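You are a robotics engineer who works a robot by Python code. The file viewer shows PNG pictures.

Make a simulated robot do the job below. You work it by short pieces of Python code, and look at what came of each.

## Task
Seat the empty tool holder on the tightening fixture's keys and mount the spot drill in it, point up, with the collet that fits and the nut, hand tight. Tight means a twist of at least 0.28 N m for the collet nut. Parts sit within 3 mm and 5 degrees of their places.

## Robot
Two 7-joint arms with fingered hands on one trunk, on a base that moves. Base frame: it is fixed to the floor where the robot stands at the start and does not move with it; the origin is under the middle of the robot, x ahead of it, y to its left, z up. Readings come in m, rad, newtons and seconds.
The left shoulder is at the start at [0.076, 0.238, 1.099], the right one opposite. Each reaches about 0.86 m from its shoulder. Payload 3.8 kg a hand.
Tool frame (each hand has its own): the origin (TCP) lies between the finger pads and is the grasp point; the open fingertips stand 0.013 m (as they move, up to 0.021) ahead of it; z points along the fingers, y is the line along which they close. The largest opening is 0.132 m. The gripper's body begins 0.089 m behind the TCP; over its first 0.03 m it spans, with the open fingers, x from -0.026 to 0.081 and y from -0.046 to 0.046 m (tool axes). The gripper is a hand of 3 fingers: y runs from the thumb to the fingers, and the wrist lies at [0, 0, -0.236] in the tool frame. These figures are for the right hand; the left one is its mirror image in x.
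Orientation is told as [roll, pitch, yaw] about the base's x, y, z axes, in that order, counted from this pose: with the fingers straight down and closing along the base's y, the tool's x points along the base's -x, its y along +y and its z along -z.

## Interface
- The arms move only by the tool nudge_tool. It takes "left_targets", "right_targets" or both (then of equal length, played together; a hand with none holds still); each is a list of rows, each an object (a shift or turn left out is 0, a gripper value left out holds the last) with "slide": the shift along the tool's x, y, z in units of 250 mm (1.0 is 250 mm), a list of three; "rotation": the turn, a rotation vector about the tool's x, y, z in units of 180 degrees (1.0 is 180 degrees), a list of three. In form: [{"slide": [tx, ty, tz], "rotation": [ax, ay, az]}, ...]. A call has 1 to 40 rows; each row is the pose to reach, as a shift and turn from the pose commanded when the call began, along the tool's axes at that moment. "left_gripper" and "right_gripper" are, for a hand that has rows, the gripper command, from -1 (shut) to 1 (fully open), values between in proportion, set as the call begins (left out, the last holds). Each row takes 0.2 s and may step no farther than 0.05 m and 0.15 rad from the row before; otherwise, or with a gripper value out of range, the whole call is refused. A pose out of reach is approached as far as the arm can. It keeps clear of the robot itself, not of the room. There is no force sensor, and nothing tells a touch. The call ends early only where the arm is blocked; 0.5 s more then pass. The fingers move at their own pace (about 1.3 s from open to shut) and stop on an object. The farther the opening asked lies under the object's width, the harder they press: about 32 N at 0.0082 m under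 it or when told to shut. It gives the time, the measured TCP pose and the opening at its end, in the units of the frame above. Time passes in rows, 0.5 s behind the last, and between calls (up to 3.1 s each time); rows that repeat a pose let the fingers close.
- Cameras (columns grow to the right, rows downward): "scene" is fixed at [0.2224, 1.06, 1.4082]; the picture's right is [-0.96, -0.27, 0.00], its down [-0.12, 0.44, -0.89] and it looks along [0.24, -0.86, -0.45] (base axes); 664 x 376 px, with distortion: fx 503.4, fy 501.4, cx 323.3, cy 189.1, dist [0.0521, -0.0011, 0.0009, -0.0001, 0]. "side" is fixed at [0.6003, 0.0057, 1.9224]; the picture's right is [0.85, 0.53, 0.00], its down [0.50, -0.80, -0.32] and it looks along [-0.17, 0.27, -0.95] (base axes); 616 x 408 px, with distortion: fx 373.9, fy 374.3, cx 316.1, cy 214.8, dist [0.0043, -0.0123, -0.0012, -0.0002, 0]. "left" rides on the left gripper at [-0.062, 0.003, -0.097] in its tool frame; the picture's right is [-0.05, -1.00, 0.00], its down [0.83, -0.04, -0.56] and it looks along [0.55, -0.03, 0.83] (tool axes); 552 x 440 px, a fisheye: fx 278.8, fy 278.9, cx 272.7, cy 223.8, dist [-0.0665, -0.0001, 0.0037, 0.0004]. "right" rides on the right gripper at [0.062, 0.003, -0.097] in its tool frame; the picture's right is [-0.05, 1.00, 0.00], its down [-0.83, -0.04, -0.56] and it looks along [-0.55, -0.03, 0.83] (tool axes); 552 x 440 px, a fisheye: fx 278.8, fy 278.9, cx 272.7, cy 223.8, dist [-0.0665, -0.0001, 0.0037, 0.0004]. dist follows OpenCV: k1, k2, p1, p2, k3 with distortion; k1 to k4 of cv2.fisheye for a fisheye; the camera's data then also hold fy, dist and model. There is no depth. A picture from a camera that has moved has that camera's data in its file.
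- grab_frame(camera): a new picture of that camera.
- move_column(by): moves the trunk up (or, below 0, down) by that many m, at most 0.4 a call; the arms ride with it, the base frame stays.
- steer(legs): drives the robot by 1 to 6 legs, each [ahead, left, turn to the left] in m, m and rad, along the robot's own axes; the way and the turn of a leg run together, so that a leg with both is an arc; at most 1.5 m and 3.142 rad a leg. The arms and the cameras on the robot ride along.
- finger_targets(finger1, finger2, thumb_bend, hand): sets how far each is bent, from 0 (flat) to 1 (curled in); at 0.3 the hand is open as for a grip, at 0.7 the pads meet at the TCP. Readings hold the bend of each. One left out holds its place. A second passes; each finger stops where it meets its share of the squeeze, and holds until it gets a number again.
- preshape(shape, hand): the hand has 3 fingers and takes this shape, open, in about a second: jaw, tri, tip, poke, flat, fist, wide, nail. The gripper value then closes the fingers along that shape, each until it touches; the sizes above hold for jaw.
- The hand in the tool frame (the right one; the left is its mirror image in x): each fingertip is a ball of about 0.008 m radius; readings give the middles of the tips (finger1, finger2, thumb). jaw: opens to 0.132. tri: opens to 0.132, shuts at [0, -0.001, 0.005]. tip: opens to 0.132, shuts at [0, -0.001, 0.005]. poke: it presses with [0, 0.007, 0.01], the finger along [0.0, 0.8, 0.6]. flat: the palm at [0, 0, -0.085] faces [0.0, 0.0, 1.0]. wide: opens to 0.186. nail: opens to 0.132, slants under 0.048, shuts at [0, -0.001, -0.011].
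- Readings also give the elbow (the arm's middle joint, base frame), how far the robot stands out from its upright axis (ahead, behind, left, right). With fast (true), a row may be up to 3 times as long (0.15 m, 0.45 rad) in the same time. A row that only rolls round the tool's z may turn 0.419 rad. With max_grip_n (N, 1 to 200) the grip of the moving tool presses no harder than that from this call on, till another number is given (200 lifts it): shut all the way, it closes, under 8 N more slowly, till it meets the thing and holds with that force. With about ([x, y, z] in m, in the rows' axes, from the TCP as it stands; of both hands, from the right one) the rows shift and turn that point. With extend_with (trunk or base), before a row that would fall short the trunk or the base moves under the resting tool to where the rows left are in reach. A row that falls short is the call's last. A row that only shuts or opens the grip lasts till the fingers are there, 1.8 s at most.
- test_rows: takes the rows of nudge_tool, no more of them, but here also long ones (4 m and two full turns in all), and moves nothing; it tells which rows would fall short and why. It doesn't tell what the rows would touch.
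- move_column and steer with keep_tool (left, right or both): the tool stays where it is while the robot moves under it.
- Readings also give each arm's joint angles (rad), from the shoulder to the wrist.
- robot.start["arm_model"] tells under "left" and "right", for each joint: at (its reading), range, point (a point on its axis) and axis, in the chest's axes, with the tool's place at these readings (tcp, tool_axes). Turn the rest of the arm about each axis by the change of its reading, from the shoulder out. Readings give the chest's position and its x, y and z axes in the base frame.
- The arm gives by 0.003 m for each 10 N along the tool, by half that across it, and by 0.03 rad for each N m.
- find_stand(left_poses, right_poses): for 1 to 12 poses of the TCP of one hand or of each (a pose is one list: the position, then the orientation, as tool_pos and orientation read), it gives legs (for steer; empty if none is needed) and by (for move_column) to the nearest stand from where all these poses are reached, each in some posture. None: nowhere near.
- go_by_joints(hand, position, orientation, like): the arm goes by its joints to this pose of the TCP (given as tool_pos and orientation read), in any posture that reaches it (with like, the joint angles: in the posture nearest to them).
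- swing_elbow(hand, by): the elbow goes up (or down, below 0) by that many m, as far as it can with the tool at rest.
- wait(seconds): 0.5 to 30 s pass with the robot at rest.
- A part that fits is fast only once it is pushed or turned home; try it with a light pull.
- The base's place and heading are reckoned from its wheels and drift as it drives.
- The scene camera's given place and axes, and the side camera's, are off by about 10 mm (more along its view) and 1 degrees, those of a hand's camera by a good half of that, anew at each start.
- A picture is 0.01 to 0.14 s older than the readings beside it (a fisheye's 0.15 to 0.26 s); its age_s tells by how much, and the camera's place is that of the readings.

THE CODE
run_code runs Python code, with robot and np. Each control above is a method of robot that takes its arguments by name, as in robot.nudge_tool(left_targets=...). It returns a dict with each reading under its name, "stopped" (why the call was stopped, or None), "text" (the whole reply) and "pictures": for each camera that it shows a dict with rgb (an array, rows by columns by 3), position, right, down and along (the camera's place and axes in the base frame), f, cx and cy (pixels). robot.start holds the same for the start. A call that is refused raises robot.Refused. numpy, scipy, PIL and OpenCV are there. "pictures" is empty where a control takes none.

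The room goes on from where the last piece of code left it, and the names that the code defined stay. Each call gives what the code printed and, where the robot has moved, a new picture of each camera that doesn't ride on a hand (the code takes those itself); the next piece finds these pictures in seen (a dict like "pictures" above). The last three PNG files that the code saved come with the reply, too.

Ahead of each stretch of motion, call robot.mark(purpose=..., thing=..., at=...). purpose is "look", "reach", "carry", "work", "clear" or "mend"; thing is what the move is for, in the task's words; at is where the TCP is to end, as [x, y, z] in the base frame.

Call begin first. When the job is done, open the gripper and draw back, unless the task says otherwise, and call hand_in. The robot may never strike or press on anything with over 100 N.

Request:
begin()

```text
The code runs in /workdir/runs/start0.
clock: 0.0
left_tool_pos: [0.2548, 0.3892, 1.1596]
left_orientation: [-0.003, -0.002, 0.003]
left_finger_gap: 0.1321
left_shape: jaw
left_bend: [0.3, 0.3, 0.3]
left_fingertips: [[-0.0131, 0.0741, 0.0055], [0.0114, 0.0749, 0.005], [-0.0001, -0.0757, 0.0036]]
left_joint angles: [1.354, 2.449, -0.394, 2.032, -0.684, 1.848, -1.161]
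left_elbow: [-0.0119, 0.4851, 1.2901]
right_tool_pos: [0.3037, 0.0192, 1.1804]
right_orientation: [0.001, 0.001, -0.001]
right_finger_gap: 0.1317
right_shape: jaw
right_bend: [0.3, 0.3, 0.3]
right_fingertips: [[0.0119, 0.0741, 0.0044], [-0.0119, 0.0741, 0.0047], [-0.0004, -0.0747, 0.0038]]
right_joint angles: [2.407, 0.623, -0.836, 1.71, 2.168, -2.011, 0.312]
right_elbow: [0.3618, -0.2372, 1.2766]
trunk travel left (down, up): [-0.4, 0.082]
robot x, y, heading: [0.0006, -0.0013, -0.001]
stands out: [0.434, 0.28, 0.562, 0.308]
chest position: [0.0339, -0.0002, 1.1016]
chest axes: [[0.9148, 0.0, -0.4039], [0.0, 1.0, 0.0], [0.4039, 0.0, 0.9148]]
at 0 s; pictures: scene, side
```

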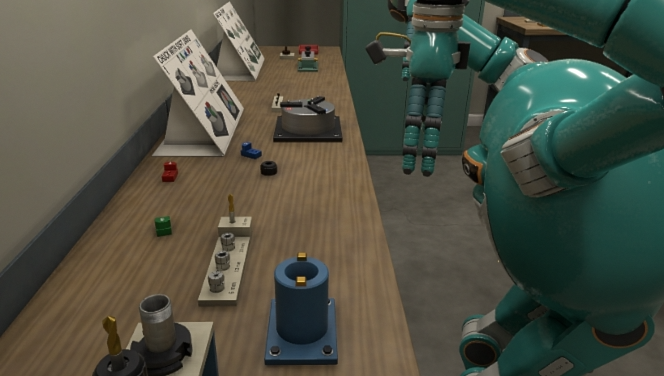

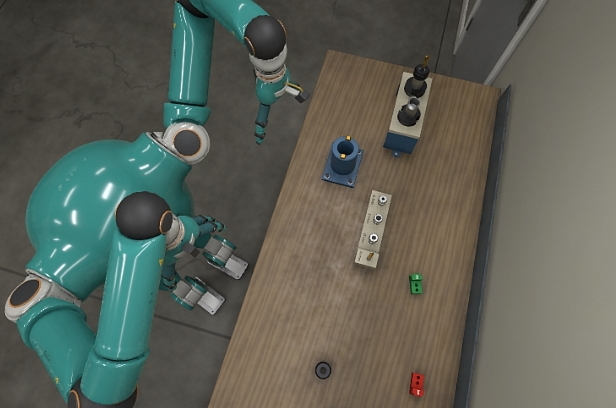

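```python
import cv2, json, os
from PIL import Image
print(robot.start.keys())
P=robot.start['pictures']
for k,v in P.items():
    print(k,{a:(b if a!='rgb' else b.shape) for a,b in v.items()})
def crop(rgb,x0,y0,x1,y1,s,name):
    im=Image.fromarray(rgb[y0:y1,x0:x1]).resize(((x1-x0)*s,(y1-y0)*s),Image.BICUBIC); im.save(name)
crop(P['scene']['rgb'],60,150,380,376,4,'a.png')
crop(P['side']['rgb'],280,40,480,400,3,'b.png')
print(robot.start['arm_model'])
print(robot.start.get('text'))
```

```text
dict_keys(['stopped', 'text', 'clock', 'left_tool_pos', 'left_orientation', 'left_finger_gap', 'left_shape', 'left_bend', 'left_fingertips', 'left_joint angles', 'left_elbow', 'right_tool_pos', 'right_orientation', 'right_finger_gap', 'right_shape', 'right_bend', 'right_fingertips', 'right_joint angles', 'right_elbow', 'trunk travel left (down, up)', 'robot x, y, heading', 'stands out', 'chest position', 'chest axes', 'pictures', 'arm_model'])
scene {'position': array([0.2224, 1.06  , 1.4082]), 'right': array([-0.9616, -0.2745,  0.    ]), 'down': array([-0.1246,  0.4364, -0.8911]), 'along': array([ 0.2446, -0.8569, -0.4538]), 'f': 503.4, 'cx': 323.3, 'cy': 189.1, 'fy': 501.4, 'dist': array([ 0.0521, -0.0011,  0.0009, -0.0001,  0.    ]), 'model': 'radial', 'age_s': 0.022, 'rgb': (376, 664, 3)}
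right {'position': array([0.2412, 0.0235, 1.2786]), 'right': array([5.450e-02, 9.985e-01, 7.000e-04]), 'down': array([ 0.831 , -0.0457,  0.5544]), 'along': array([ 0.5537, -0.0296, -0.8323]), 'f': 278.8, 'cx': 272.7, 'cy': 223.8, 'fy': 278.9, 'dist': array([-0.0665, -0.0001,  0.0037,  0.0004]), 'model': 'fisheye', 'age_s': 0.204, 'rgb': (440, 552, 3)}
left {'position': array([0.3168, 0.3926, 1.256 ]), 'right': array([ 5.420e-02, -9.985e-01,  5.000e-04]), 'down': array([-0.8309, -0.0448,  0.5547]), 'along': array([-0.5538, -0.0305, -0.8321]), 'f': 278.8, 'cx': 272.7, 'cy': 223.8, 'fy': 278.9, 'dist': array([-0.0665, -0.0001,  0.0037,  0.0004]), 'model': 'fisheye', 'age_s': 0.21, 'rgb': (440, 552, 3)}
side {'position': array([0.6003, 0.0057, 1.9224]), 'right': array([0.8461, 0.533 , 0.    ]), 'down': array([ 0.5045, -0.801 , -0.3224]), 'along': array([-0.1718,  0.2728, -0.9466]), 'f': 373.9, 'cx': 316.1, 'cy': 214.8, 'fy': 374.3, 'dist': array([ 0.0043, -0.0123, -0.0012, -0.0002,  0.    ]), 'model': 'radial', 'age_s': 0.033, 'rgb': (408, 616, 3)}
{'left': {'at': [1.35472, 2.4494, -0.39392, 2.03121, -0.68347, 1.84848, -1.16082], 'range': [[-1.15192, 2.96706], [-0.40143, 2.56563], [-2.56563, 2.56563], [0.03491, 2.51327], [-2.86234, 2.86234], [-2.00713, 2.00713], [-3.00197, 3.00197]], 'point': [[0.02, 0.1739, 0.0], [0.0399, 0.2382, 0.0153], [-0.0117, 0.3122, 0.0501], [-0.1172, 0.4835, 0.1566], [-0.0583, 0.4669, 0.2353], [0.0825, 0.3898, 0.3586], [0.1048, 0.3897, 0.3083]], 'axis': [[0.0, -0.9553, -0.2955], [0.2143, -0.2887, 0.9331], [0.5342, -0.7652, -0.3594], [0.6729, 0.6422, -0.3671], [-0.6958, 0.381, -0.6089], [0.3632, 0.918, 0.1594], [-0.4052, 0.0016, 0.9142]], 'slides': [False, False, False, False, False, False, False], 'tcp': [0.1783, 0.3894, 0.1425], 'tool_axes': [[-0.9142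, -0.0022, -0.4052], [-0.0014, 1.0, -0.0023], [0.4052, -0.0016, -0.9142]]}, 'right': {'at': [2.40751, 0.62221, -0.83566, 1.71007, 2.16735, -2.0101, 0.31206], 'range': [[-1.15192, 2.96706], [-0.40143, 2.56563], [-2.56563, 2.56563], [0.03491, 2.51327], [-2.86234, 2.86234], [-2.00713, 2.00713], [-3.00197, 3.00197]], 'point': [[0.02, -0.1739, 0.0], [0.0337, -0.2324, 0.034], [0.0951, -0.2415, 0.1081], [0.2285, -0.2375, 0.2925], [0.2052, -0.1548, 0.343], [0.1191, 0.0195, 0.3992], [0.1413, 0.0196, 0.3489]], 'axis': [[0.0, -0.9553, 0.2955], [0.7424, -0.198, -0.64], [0.6355, -0.0944, 0.7663], [-0.693, -0.5075, 0.5121], [-0.4254, 0.8613, 0.2778], [0.8708, 0.306, 0.3847], [0.4039, 0.0008, -0.9148]], 'slides': [False, False, False, False, False, False, False], 'tcp': [0.2145, 0.0197, 0.183], 'tool_axes': [[-0.9148, 0.001, -0.4039], [0.0006, 1.0, 0.0012], [0.4039, 0.0008, -0.9148]]}}
clock: 0.0
left_tool_pos: [0.2548, 0.3892, 1.1596]
left_orientation: [-0.003, -0.002, 0.003]
left_finger_gap: 0.1321
left_shape: jaw
left_bend: [0.3, 0.3, 0.3]
left_fingertips: [[-0.0131, 0.0741, 0.0055], [0.0114, 0.0749, 0.005], [-0.0001, -0.0757, 0.0036]]
left_joint angles: [1.354, 2.449, -0.394, 2.032, -0.684, 1.848, -1.161]
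left_elbow: [-0.0119, 0.4851, 1.2901]
right_tool_pos: [0.3037, 0.0192, 1.1804]
right_orientation: [0.001, 0.001, -0.001]
right_finger_gap: 0.1317
right_shape: jaw
right_bend: [0.3, 0.3, 0.3]
right_fingertips: [[0.0119, 0.0741, 0.0044], [-0.0119, 0.0741, 0.0047], [-0.0004, -0.0747, 0.0038]]
right_joint angles: [2.407, 0.623, -0.836, 1.71, 2.168, -2.011, 0.312]
right_elbow: [0.3618, -0.2372, 1.2766]
trunk travel left (down, up): [-0.4, 0.082]
robot x, y, heading: [0.0006, -0.0013, -0.001]
stands out: [0.434, 0.28, 0.562, 0.308]
chest position: [0.0339, -0.0002, 1.1016]
chest axes: [[0.9148, 0.0, -0.4039], [0.0, 1.0, 0.0], [0.4039, 0.0, 0.9148]]
at 0 s; pictures: a.png, b.png
```

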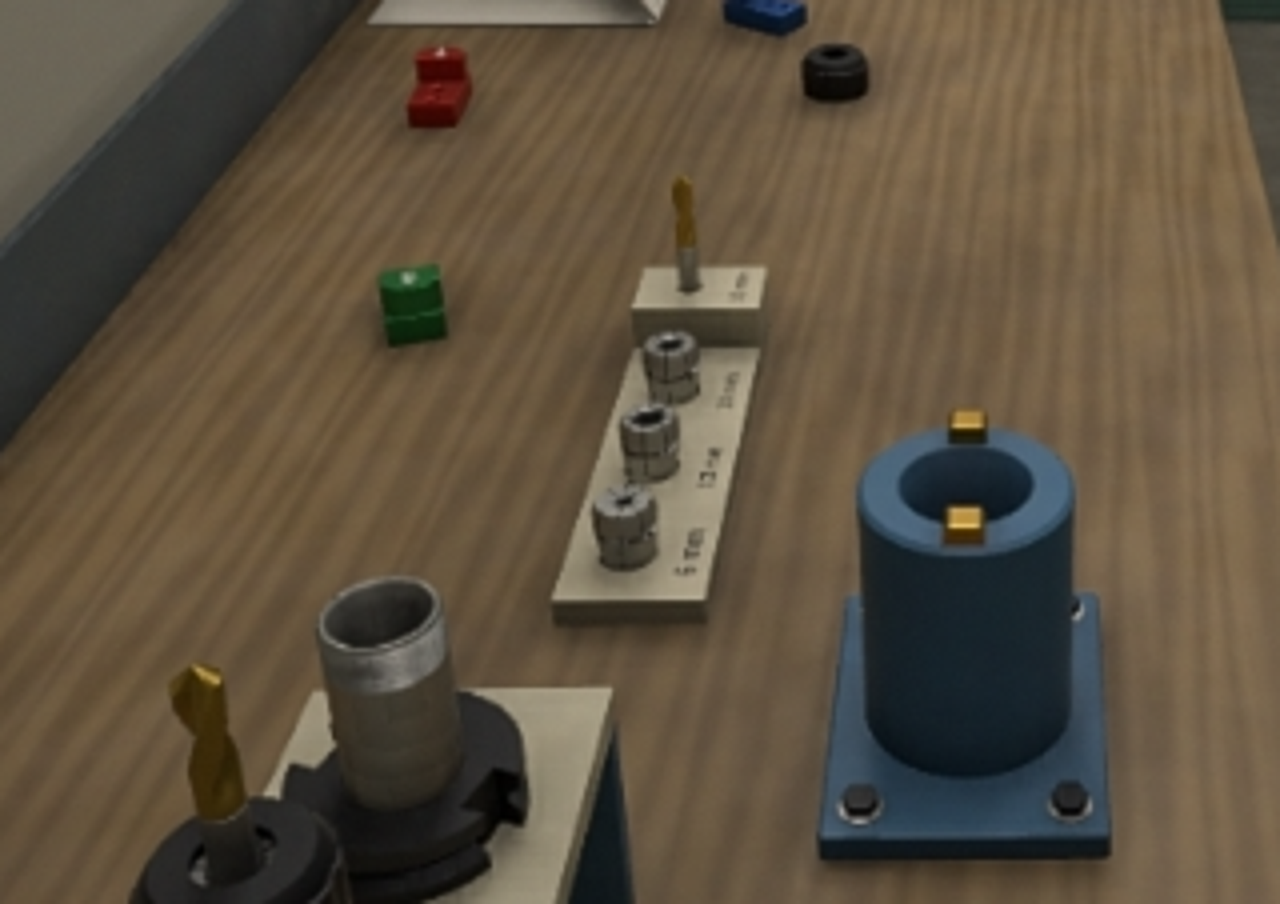

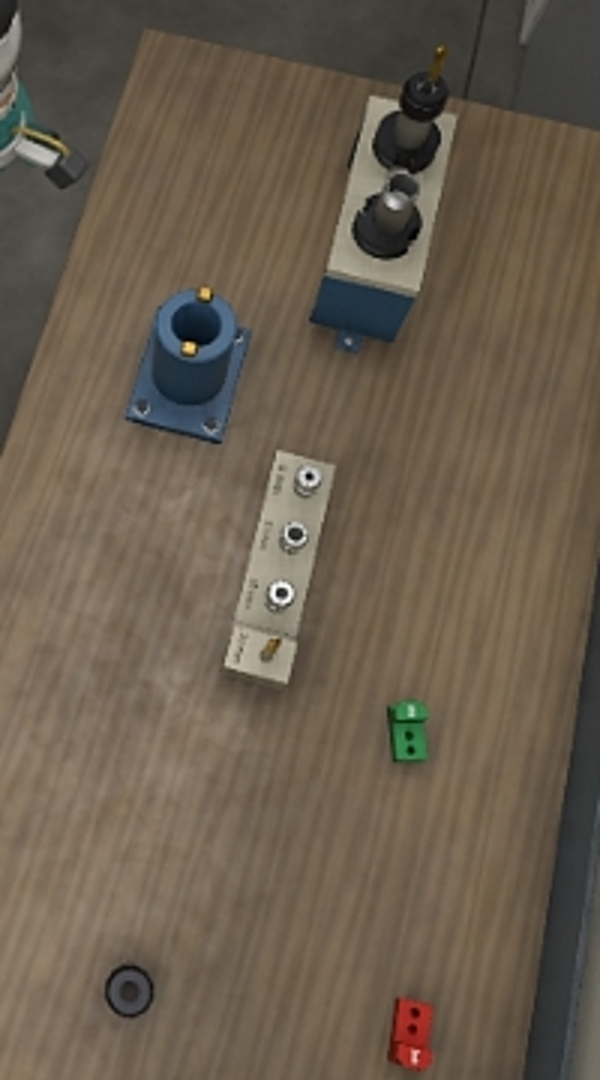

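```python
def full(rgb,s,name):
    Image.fromarray(rgb).resize((rgb.shape[1]*s,rgb.shape[0]*s),Image.BICUBIC).save(name)
full(P['right']['rgb'],2,'a.png'); full(P['left']['rgb'],2,'b.png'); full(P['scene']['rgb'],2,'c.png')
```

```text
at 0 s; pictures: a.png, b.png, c.png
```

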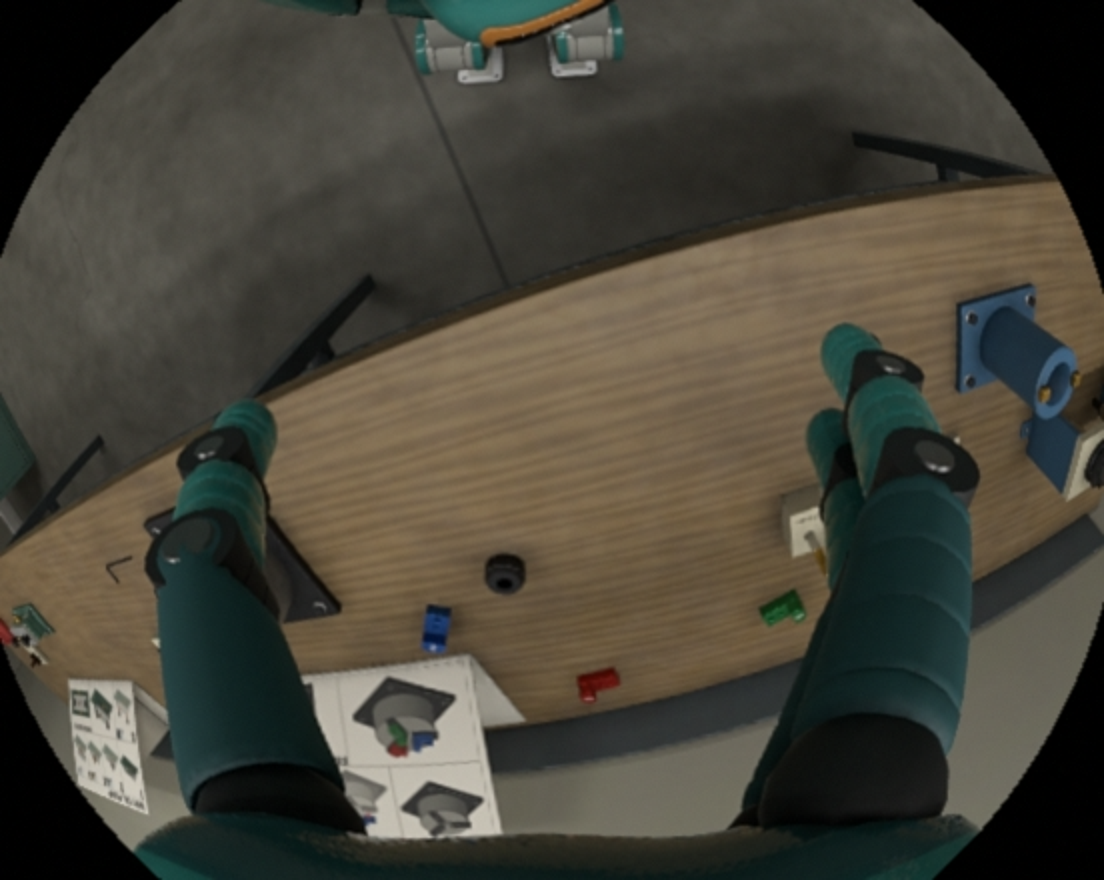

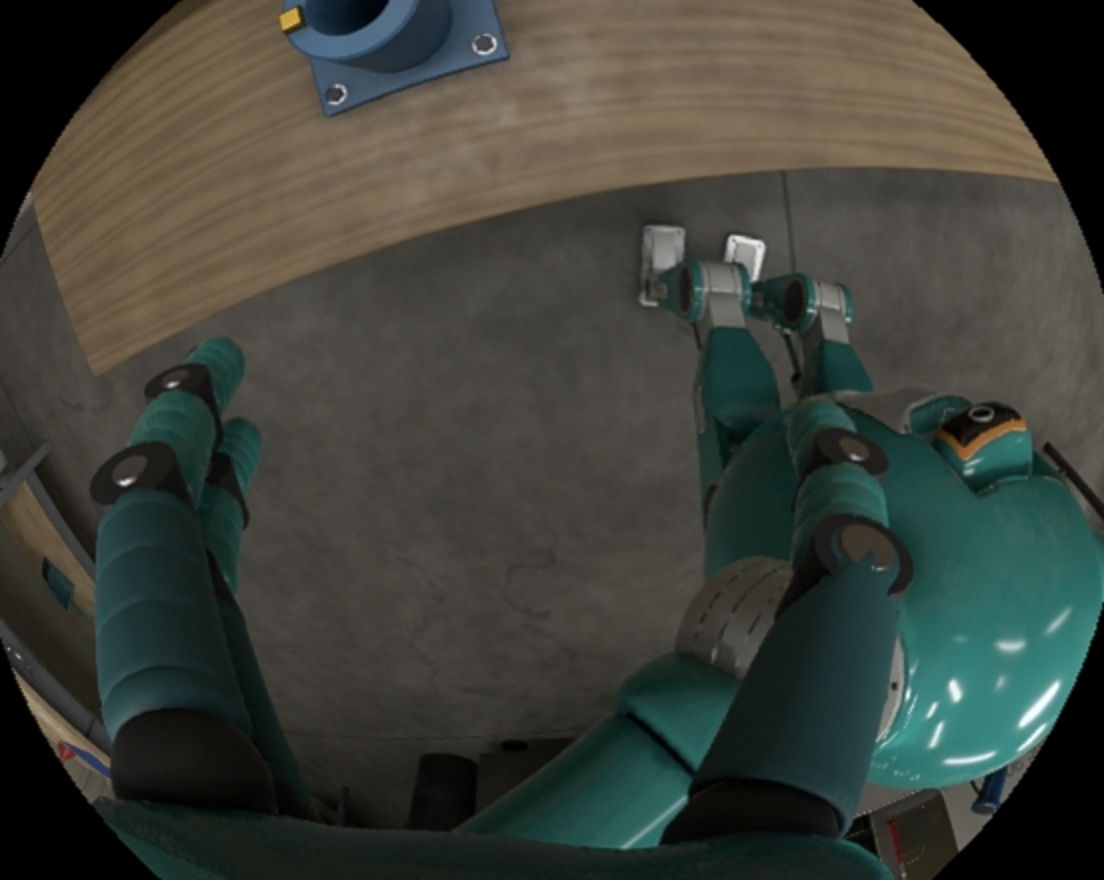

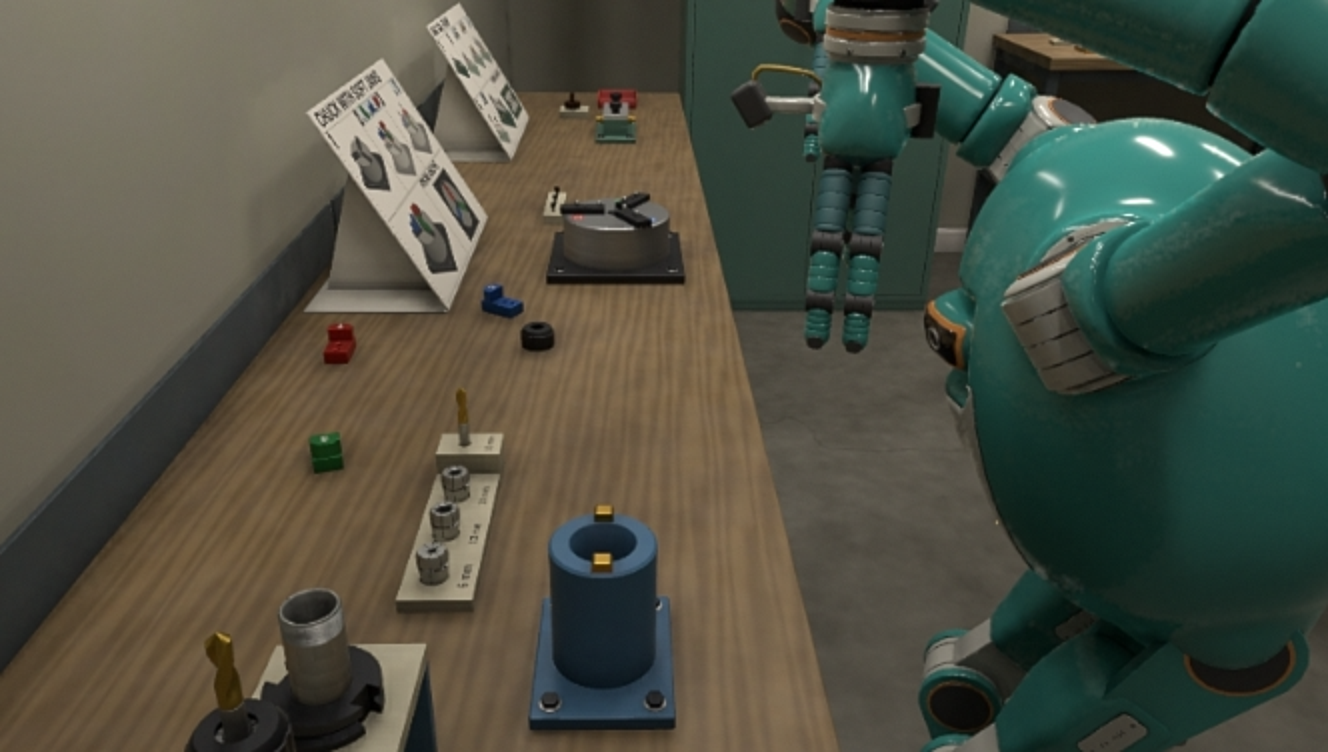

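```python
from scipy.spatial.transform import Rotation as Rot
from scipy.optimize import least_squares
from PIL import ImageDraw
np.set_printoptions(precision=4,suppress=True,linewidth=160)
def KD(c):
    return np.array([[c['f'],0,c['cx']],[0,c['fy'],c['cy']],[0,0,1.]]),np.array(c['dist'],float)
def Rc(c):
    M=np.array([c['right'],c['down'],c['along']],float).T
    U,_,Vt=np.linalg.svd(M); return U@Vt
def ray(c,u,v):
    K,D=KD(c); p=np.array([[[u,v]]],float)
    if c['model']=='fisheye':
        xd=np.array([(u-c['cx'])/c['f'],(v-c['cy'])/c['fy']]); rd=np.linalg.norm(xd); th=rd
        for _ in range(30):
            th=rd/(1+D[0]*th**2+D[1]*th**4+D[2]*th**6+D[3]*th**8)
        d=np.r_[xd/max(rd,1e-9)*np.sin(th),np.cos(th)]
    else:
        n=cv2.undistortPoints(p,K,D)[0,0]; d=np.r_[n,1.]
    d=Rc(c)@d; return d/np.linalg.norm(d)
def proj(c,p):
    K,D=KD(c); q=(np.atleast_2d(p)-np.array(c['position']))@Rc(c)
    if c['model']=='fisheye':
        r=np.linalg.norm(q[:,:2],axis=1); th=np.arctan2(r,q[:,2])
        td=th*(1+D[0]*th**2+D[1]*th**4+D[2]*th**6+D[3]*th**8)
        xy=q[:,:2]/np.maximum(r,1e-12)[:,None]*td[:,None]
        o=xy*[c['f'],c['fy']]+[c['cx'],c['cy']]
    else:
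        o=cv2.projectPoints(q,np.zeros(3),np.zeros(3),K,D)[0][:,0]
    return o if np.ndim(p)>1 else o[0]
def tri(*obs):
    A=np.zeros((3,3));b=np.zeros(3)
    for c,(u,v) in obs:
        d=ray(c,u,v);M=np.eye(3)-np.outer(d,d);A+=M;b+=M@np.array(c['position'])
    p=np.linalg.solve(A,b)
    return p,[np.round(proj(c,p)-uv,1) for c,uv in obs]
def onz(c,u,v,z):
    d=ray(c,u,v);o=np.array(c['position']);return o+d*(z-o[2])/d[2]
def zoom(c,x0,y0,x1,y1,s,name,pts=None,grid=10,gamma=1.0):
    rgb=c['rgb'] if isinstance(c,dict) else c
    x0=max(0,int(x0));y0=max(0,int(y0));x1=min(rgb.shape[1],int(x1));y1=min(rgb.shape[0],int(y1))
    a=(255*(rgb[y0:y1,x0:x1]/255.)**gamma).astype(np.uint8)
    im=Image.fromarray(a).resize(((x1-x0)*s,(y1-y0)*s),Image.BICUBIC); d=ImageDraw.Draw(im)
    if grid:
        for x in range((x0//grid+1)*grid,x1,grid):
            X=(x-x0+.5)*s; d.line([X,0,X,8],fill=(255,255,0)); d.text((X+2,8),str(x),fill=(255,255,0))
        for y in range((y0//grid+1)*grid,y1,grid):
            Y=(y-y0+.5)*s; d.line([0,Y,8,Y],fill=(255,255,0)); d.text((10,Y-5),str(y),fill=(255,255,0))
    if pts is not None:
        for u,v in pts:
            X=(u-x0+.5)*s;Y=(v-y0+.5)*s; d.ellipse([X-1.2,Y-1.2,X+1.2,Y+1.2],fill=(255,0,0))
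    im.save(name); return im
S0=P['scene'];D0=P['side'];R0=P['right'];L0=P['left']
zoom(D0,315,45,445,195,8,'a.png',gamma=0.7)
zoom(D0,345,180,405,275,12,'b.png',gamma=0.8)
zoom(S0,190,185,260,310,10,'c.png',gamma=0.8)
```

```text
at 0 s; pictures: a.png, b.png, c.png
```

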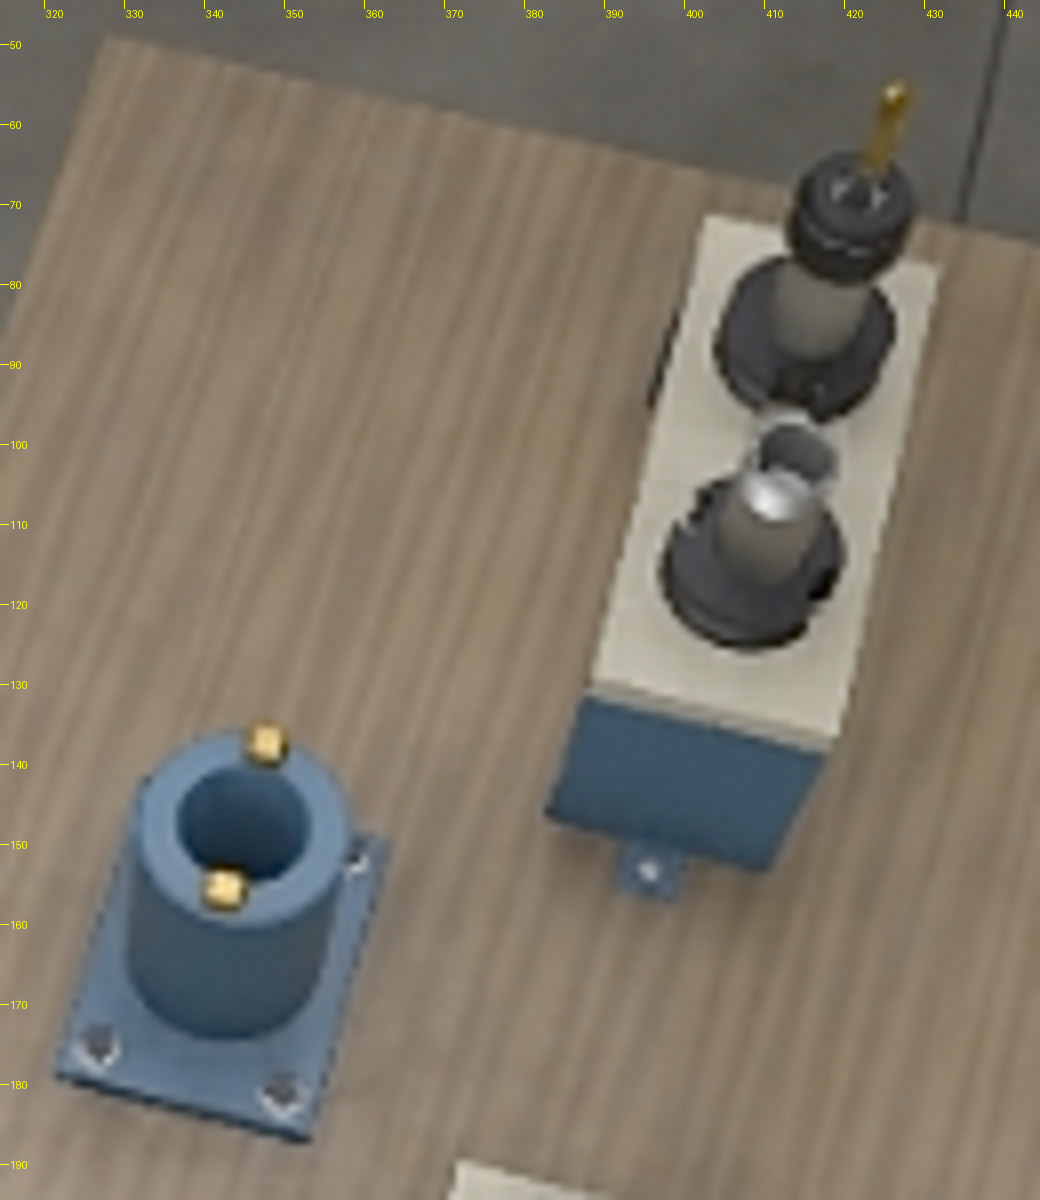

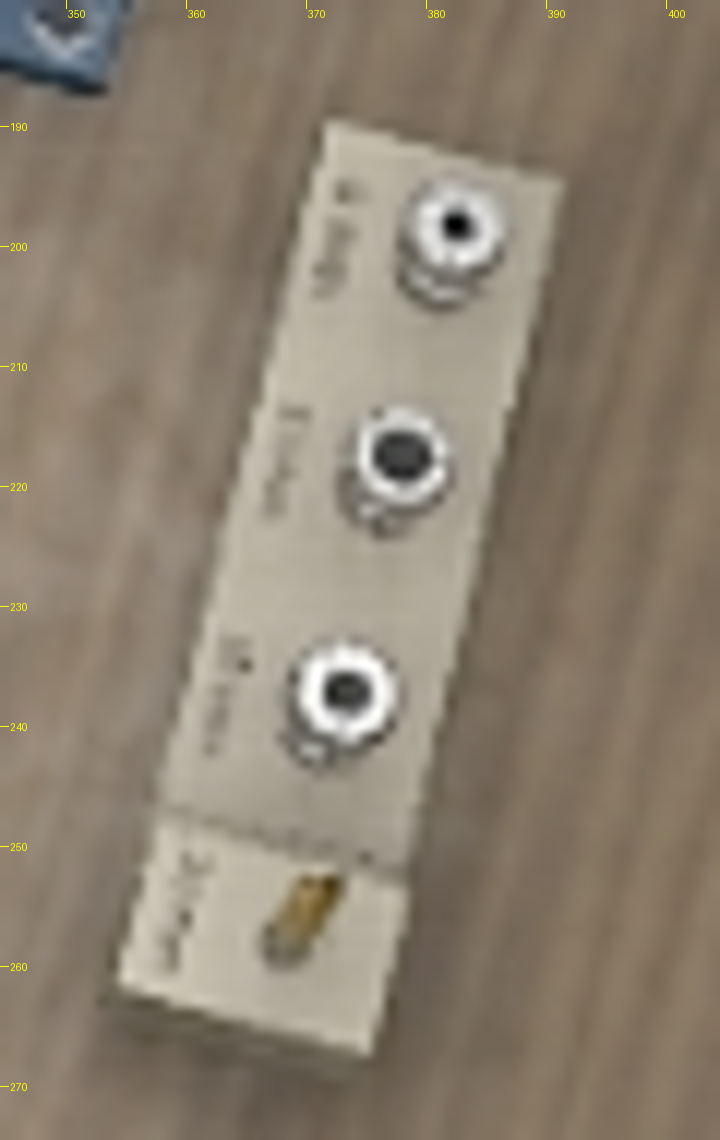

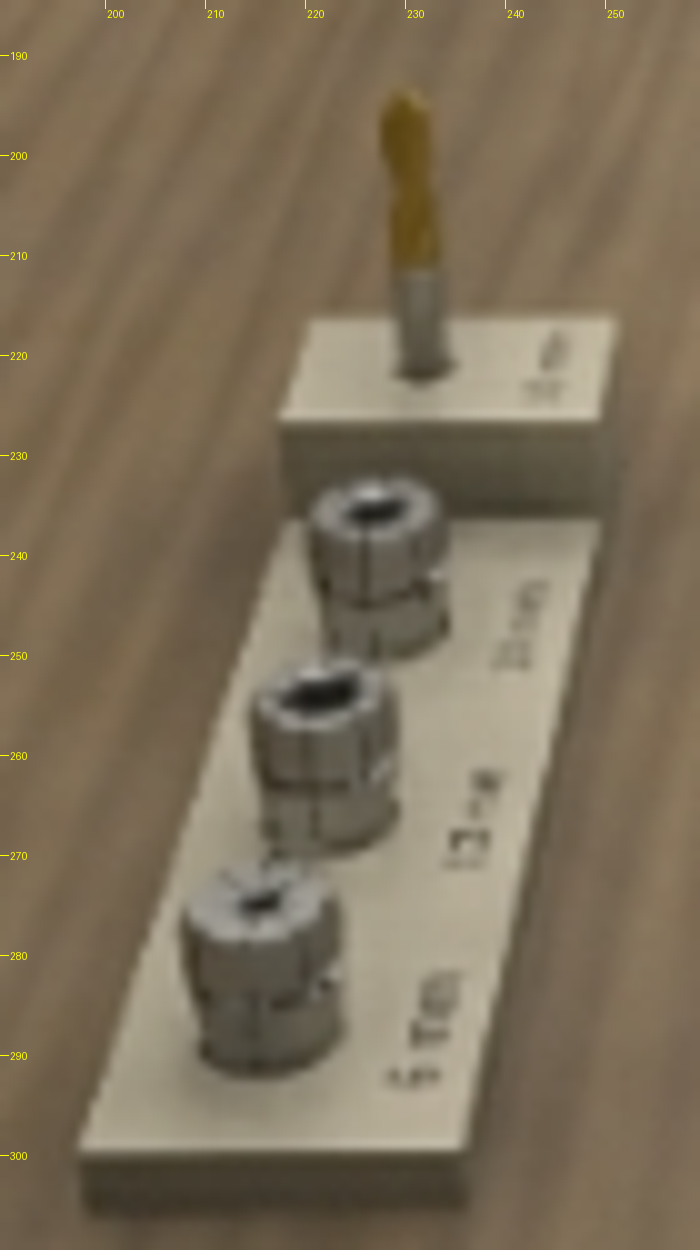

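```python
zoom(S0,85,285,225,376,8,'a.png',gamma=0.6)
zoom(S0,255,240,345,370,9,'b.png',gamma=0.7)
zoom(R0,460,130,552,255,10,'c.png',gamma=0.7)
```

```text
at 0 s; pictures: a.png, b.png, c.png
```

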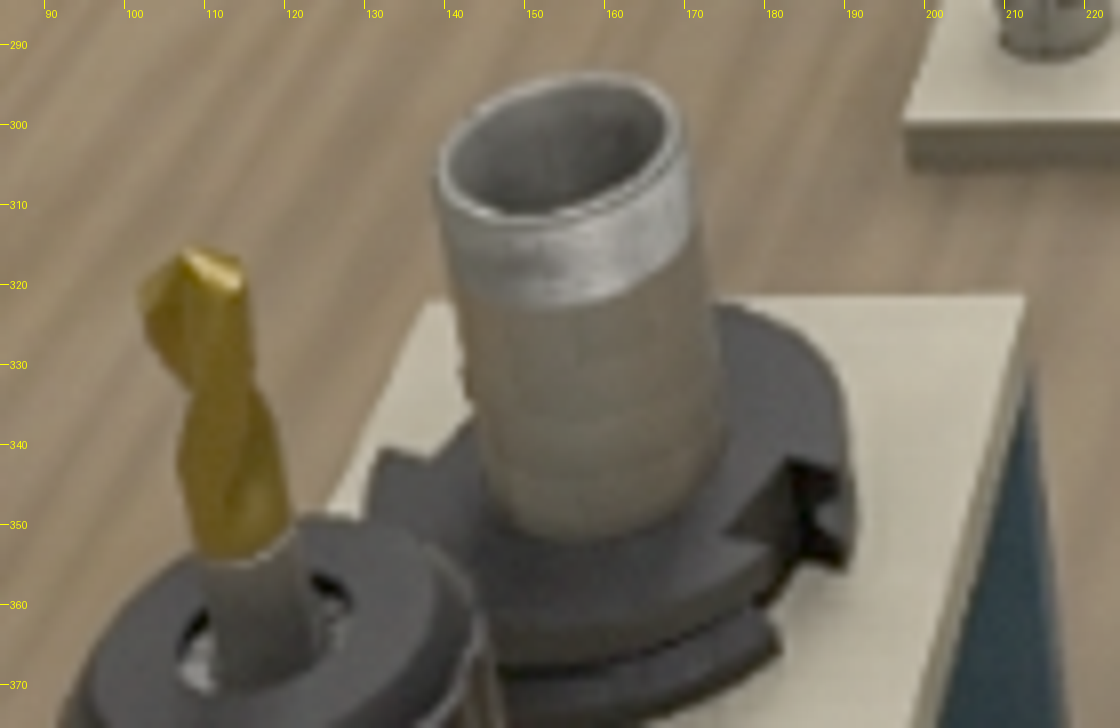

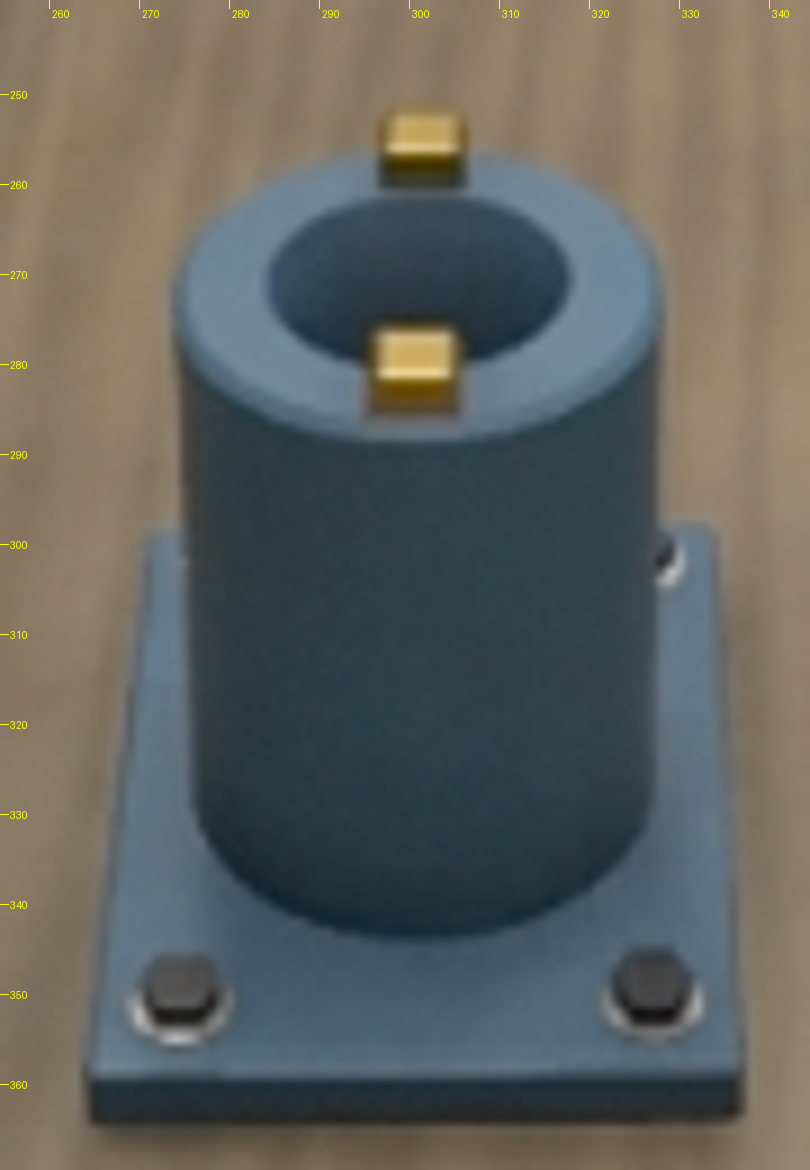

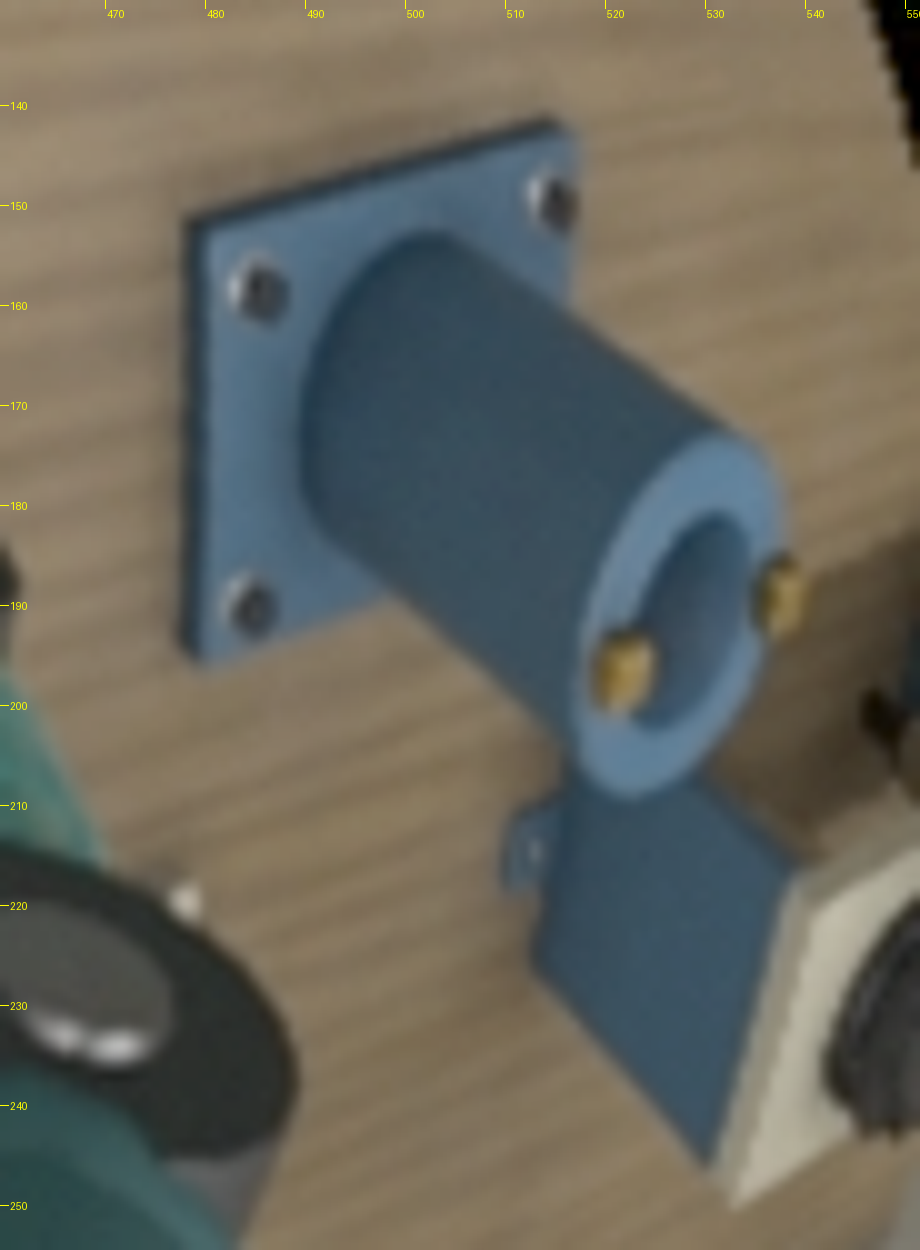

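```python
a=zoom(S0,253,153,285,183,16,'a.png',gamma=0.5)
b=zoom(D0,307,355,339,385,16,'b.png',gamma=0.5)
c=zoom(R0,236,272,268,302,16,'c.png',gamma=0.5)
im=Image.new('RGB',(a.width*3,a.height));im.paste(a,(0,0));im.paste(b,(a.width,0));im.paste(c,(2*a.width,0));im.save('d.png')
zoom(L0,130,0,270,70,8,'e.png',gamma=0.7)
zoom(R0,370,230,430,320,10,'f.png',gamma=0.7)
```

```text
at 0 s; pictures: d.png, e.png, f.png
```

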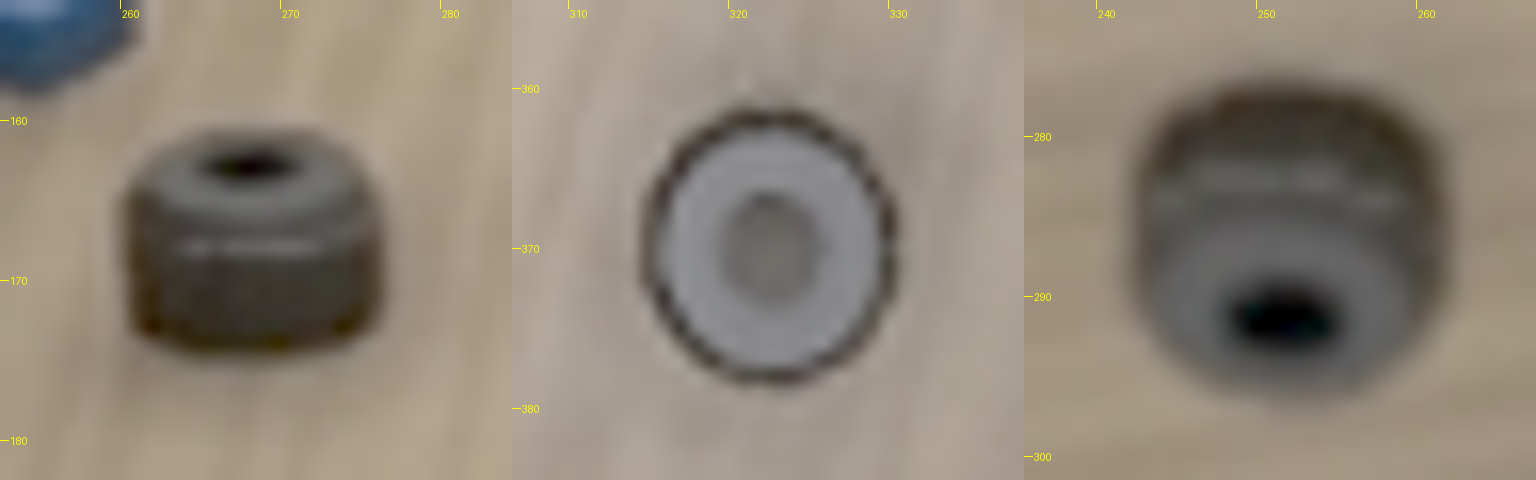

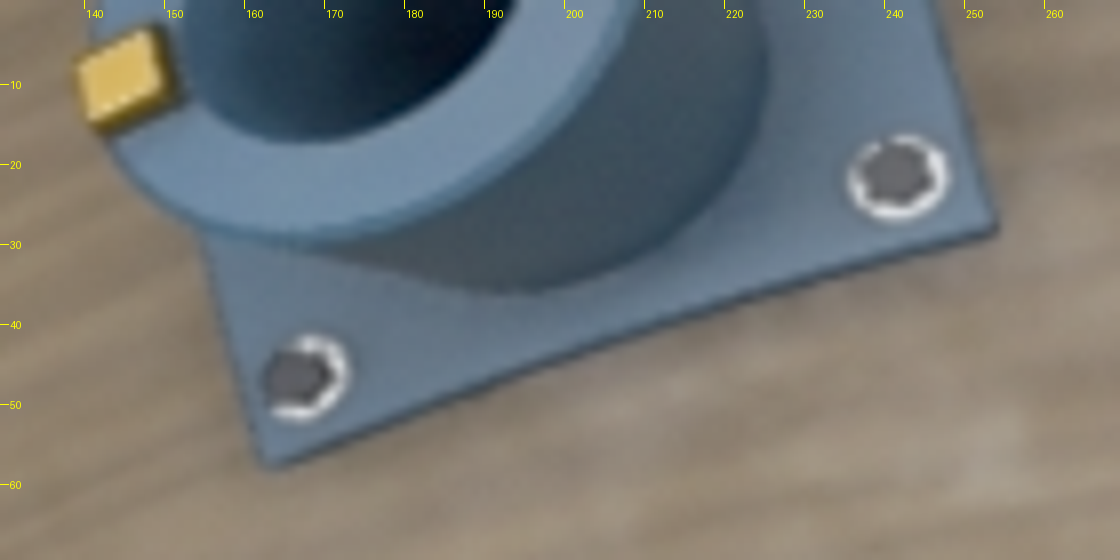

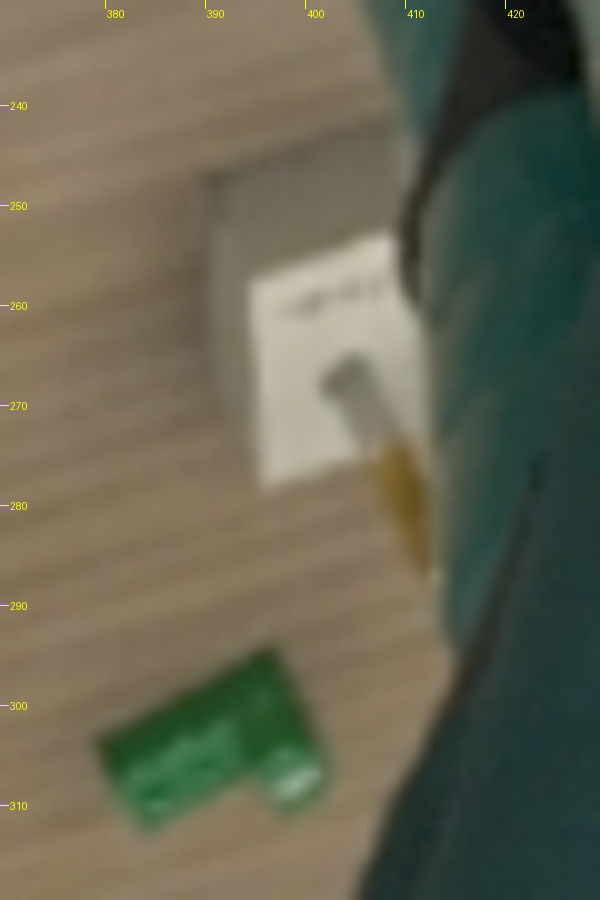

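```python
R_DOWN=np.diag([-1.,1.,-1.])
def Rtool(o): return Rot.from_euler('xyz',o).as_matrix()@R_DOWN
def ori(R): return Rot.from_matrix(R@R_DOWN.T).as_euler('xyz')
views={'S0':('scene',S0),'D0':('side',D0),'R0':('right',R0),'L0':('left',L0)}
obs={
'keyA':{'S0':(301.3,254.5),'D0':(342.5,155.6),'R0':(522.2,196.7)},
'keyB':{'S0':(300.7,278.8),'D0':(347.7,137.3),'R0':(538,189.3),'L0':(144.5,9)},
'b01':{'S0':(327,348.5),'R0':(515.5,149.5),'L0':(166.5,46.6)},
'b00':{'D0':(327,175),'R0':(486,158.7),'L0':(241.5,21.3)},
'b10':{'D0':(349.7,180.7),'R0':(485,190.3)},
'nut':{'S0':(268,163),'D0':(322.5,370),'R0':(251.8,291.5)},
'c6':{'S0':(215.3,274.7),'D0':(382.5,198.2)},
'c13':{'S0':(221.5,254),'D0':(378,217.5)},
'c10':{'S0':(227,235.7),'D0':(373.3,237.2)},
'dtip':{'S0':(230,193.3),'D0':(371.8,252.5),'R0':(412.5,288)},
'blk00':{'S0':(251.3,216.2),'D0':(354.2,261.5),'R0':(394.5,257.5)},
'blk10':{'S0':(220.5,216.4),'D0':(375.3,267.3),'R0':(395.6,278.3)},
'tray01':{'S0':(236,299.3),'D0':(371.7,189.5)},
'tray11':{'S0':(197.4,299.3),'D0':(391.5,194.5)},
'htop':{'S0':(154.3,302.8),'D0':(413.5,101)},
'rack00':{'S0':(212.7,321.3),'D0':(388.3,129.7),'R0':(540.5,220.5)},
'rack10':{'S0':(138,322),'D0':(419.3,136.3),'R0':(533.5,250)},
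'mtip':{'S0':(108.5,315.5),'D0':(426.3,55)},
'pl01':{'S0':(337,359),'R0':(517,143),'L0':(162.5,58)},
'pl00':{'D0':(321.5,178),'R0':(480.3,153),'L0':(253.5,27.5)},
}
CAMS=['scene','side','left','right']
corr={k:np.zeros(6) for k in CAMS}
def fix(c,name,x=None):
    x=corr[name] if x is None else x
    R=Rc(c); d=dict(c); d['position']=np.array(c['position'])+R@x[:3]
    R2=R@Rot.from_rotvec(x[3:]).as_matrix(); d['right'],d['down'],d['along']=R2.T
    return d
pts={}
def BA(extra=None,verbose=True,sig=0.5):
    names=[n for n in obs if len(obs[n])>=2]
    x0=np.r_[np.concatenate([corr[k] for k in CAMS]),np.concatenate([tri(*[(fix(views[v][1],views[v][0]),uv) for v,uv in obs[n].items()])[0] for n in names])]
    def f(x):
        cs={k:x[6*i:6*i+6] for i,k in enumerate(CAMS)}; X=dict(zip(names,x[24:].reshape(-1,3))); r=[]
        for v,(k,c) in views.items():
            ns=[n for n in names if v in obs[n]]
            if not ns: continue
            r+=list(((proj(fix(c,k,cs[k]),np.array([X[n] for n in ns]))-np.array([obs[n][v] for n in ns]))/sig).ravel())
        for k in CAMS:
            s=1 if k in('scene','side') else .55
            r+=list(cs[k]/(s*np.array([.006,.006,.012,.011,.011,.011])))
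        if extra: r+=list(extra(X,cs))
        return np.array(r)
    s=least_squares(f,x0,x_scale=0.01,loss='soft_l1',f_scale=2)
    for i,k in enumerate(CAMS): corr[k]=s.x[6*i:6*i+6]
    cov=np.linalg.inv(s.jac.T@s.jac); sd=np.sqrt(np.diag(cov))[24:].reshape(-1,3)
    for n,p,e in zip(names,s.x[24:].reshape(-1,3),sd):
        pts[n]=p
        if verbose: print(n,p,np.round(e*1000,1),{v:tuple(np.round(proj(fix(views[v][1],views[v][0]),p)-uv,1).tolist()) for v,uv in obs[n].items()})
    for k in CAMS: print(k,corr[k])
def ex(X,cs):
    same=[('keyA','keyB'),('b01','b00'),('b00','b10'),('c6','c13'),('c13','c10'),('blk00','blk10'),('tray01','tray11'),('rack00','rack10'),('pl01','pl00')]
    return [(X[a][2]-X[b][2])/0.0003 for a,b in same if a in X and b in X]
BA(ex)
```

```text
keyA [0.4061 0.4668 0.9882] [3.3 3.5 4.5] {'S0': (0.2, -0.0), 'D0': (0.0, -0.3), 'R0': (-0.1, 0.4)}
keyB [0.389  0.524  0.9882] [3.3 3.7 4.5] {'S0': (0.0, 0.2), 'D0': (-0.1, 0.1), 'R0': (-0.1, 0.2), 'L0': (0.0, 0.0)}
b01 [0.3477 0.536  0.8859] [3.3 3.9 5.1] {'S0': (0.1, 0.1), 'R0': (-0.1, 0.4), 'L0': (0.1, 0.1)}
b00 [0.3776 0.4346 0.8859] [3.3 3.3 5.1] {'D0': (-0.2, -0.2), 'R0': (0.1, 0.1), 'L0': (0.1, -0.1)}
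b10 [0.4474 0.4549 0.8859] [3.6 3.7 5.1] {'D0': (0.1, 0.0), 'R0': (0.0, -0.1)}
nut [ 0.659  -0.042   0.8945] [5.5 4.2 6.6] {'S0': (0.1, -0.2), 'D0': (0.5, -0.1), 'R0': (-0.2, -0.2)}
c6 [0.5609 0.4479 0.9083] [4.1 3.6 5.3] {'S0': (0.0, 0.1), 'D0': (0.0, 0.2)}
c13 [0.5784 0.3891 0.9083] [4.2 3.5 5.3] {'S0': (0.0, -0.1), 'D0': (0.0, -0.1)}
c10 [0.5957 0.3305 0.9082] [4.3 3.4 5.3] {'S0': (-0.0, -0.1), 'D0': (0.0, -0.1)}
dtip [0.6135 0.2703 0.9645] [4.4 3.2 5.2] {'S0': (-0.2, 0.1), 'D0': (-0.6, 1.0), 'R0': (0.7, 0.1)}
blk00 [0.5847 0.2425 0.9036] [4.3 3.1 5.6] {'S0': (0.0, 0.0), 'D0': (-0.1, -0.2), 'R0': (-0.1, 0.1)}
blk10 [0.6435 0.2597 0.9037] [4.7 3.2 5.6] {'S0': (0.1, -0.1), 'D0': (0.3, 0.0), 'R0': (-0.0, -0.2)}
tray01 [0.5176 0.4672 0.8826] [3.9 3.8 5.4] {'S0': (-0.0, -0.1), 'D0': (-0.1, -0.1)}
tray11 [0.5766 0.484  0.8827] [4.3 3.9 5.4] {'S0': (-0.0, 0.1), 'D0': (-0.1, 0.1)}
htop [0.5    0.6863 1.0504] [3.9 4.9 4.4] {'S0': (0.0, 0.0), 'D0': (0.0, 0.0)}
rack00 [0.4734 0.6184 0.9748] [3.7 4.4 4.8] {'S0': (-0.1, -0.4), 'D0': (0.1, -0.4), 'R0': (0.4, 0.0)}
rack10 [0.5604 0.6447 0.975 ] [4.2 4.7 4.8] {'S0': (-0.1, 0.3), 'D0': (-0.3, 0.2), 'R0': (-0.7, -0.2)}
mtip [0.471  0.7823 1.1185] [4.  5.6 4.2] {'S0': (0.1, 0.0), 'D0': (0.4, -0.0)}
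pl01 [0.3316 0.5446 0.8797] [3.3 4.  5.1] {'S0': (-0.3, -0.2), 'R0': (-0.1, -0.6), 'L0': (-0.2, -0.0)}
pl00 [0.3689 0.4192 0.8797] [3.3 3.2 5.1] {'D0': (0.2, 0.1), 'R0': (0.0, -0.1), 'L0': (0.0, -0.0)}
scene [ 0.0109  0.0061  0.0046  0.0131  0.0094 -0.0017]
side [ 0.0027  0.0046 -0.01    0.0032  0.0041 -0.0001]
left [ 0.0008  0.0005  0.0002 -0.0003  0.0006 -0.0001]
right [ 0.002   0.0018 -0.0009  0.0031 -0.0019  0.0068]
at 0 s; pictures: none, as the robot has not moved
```

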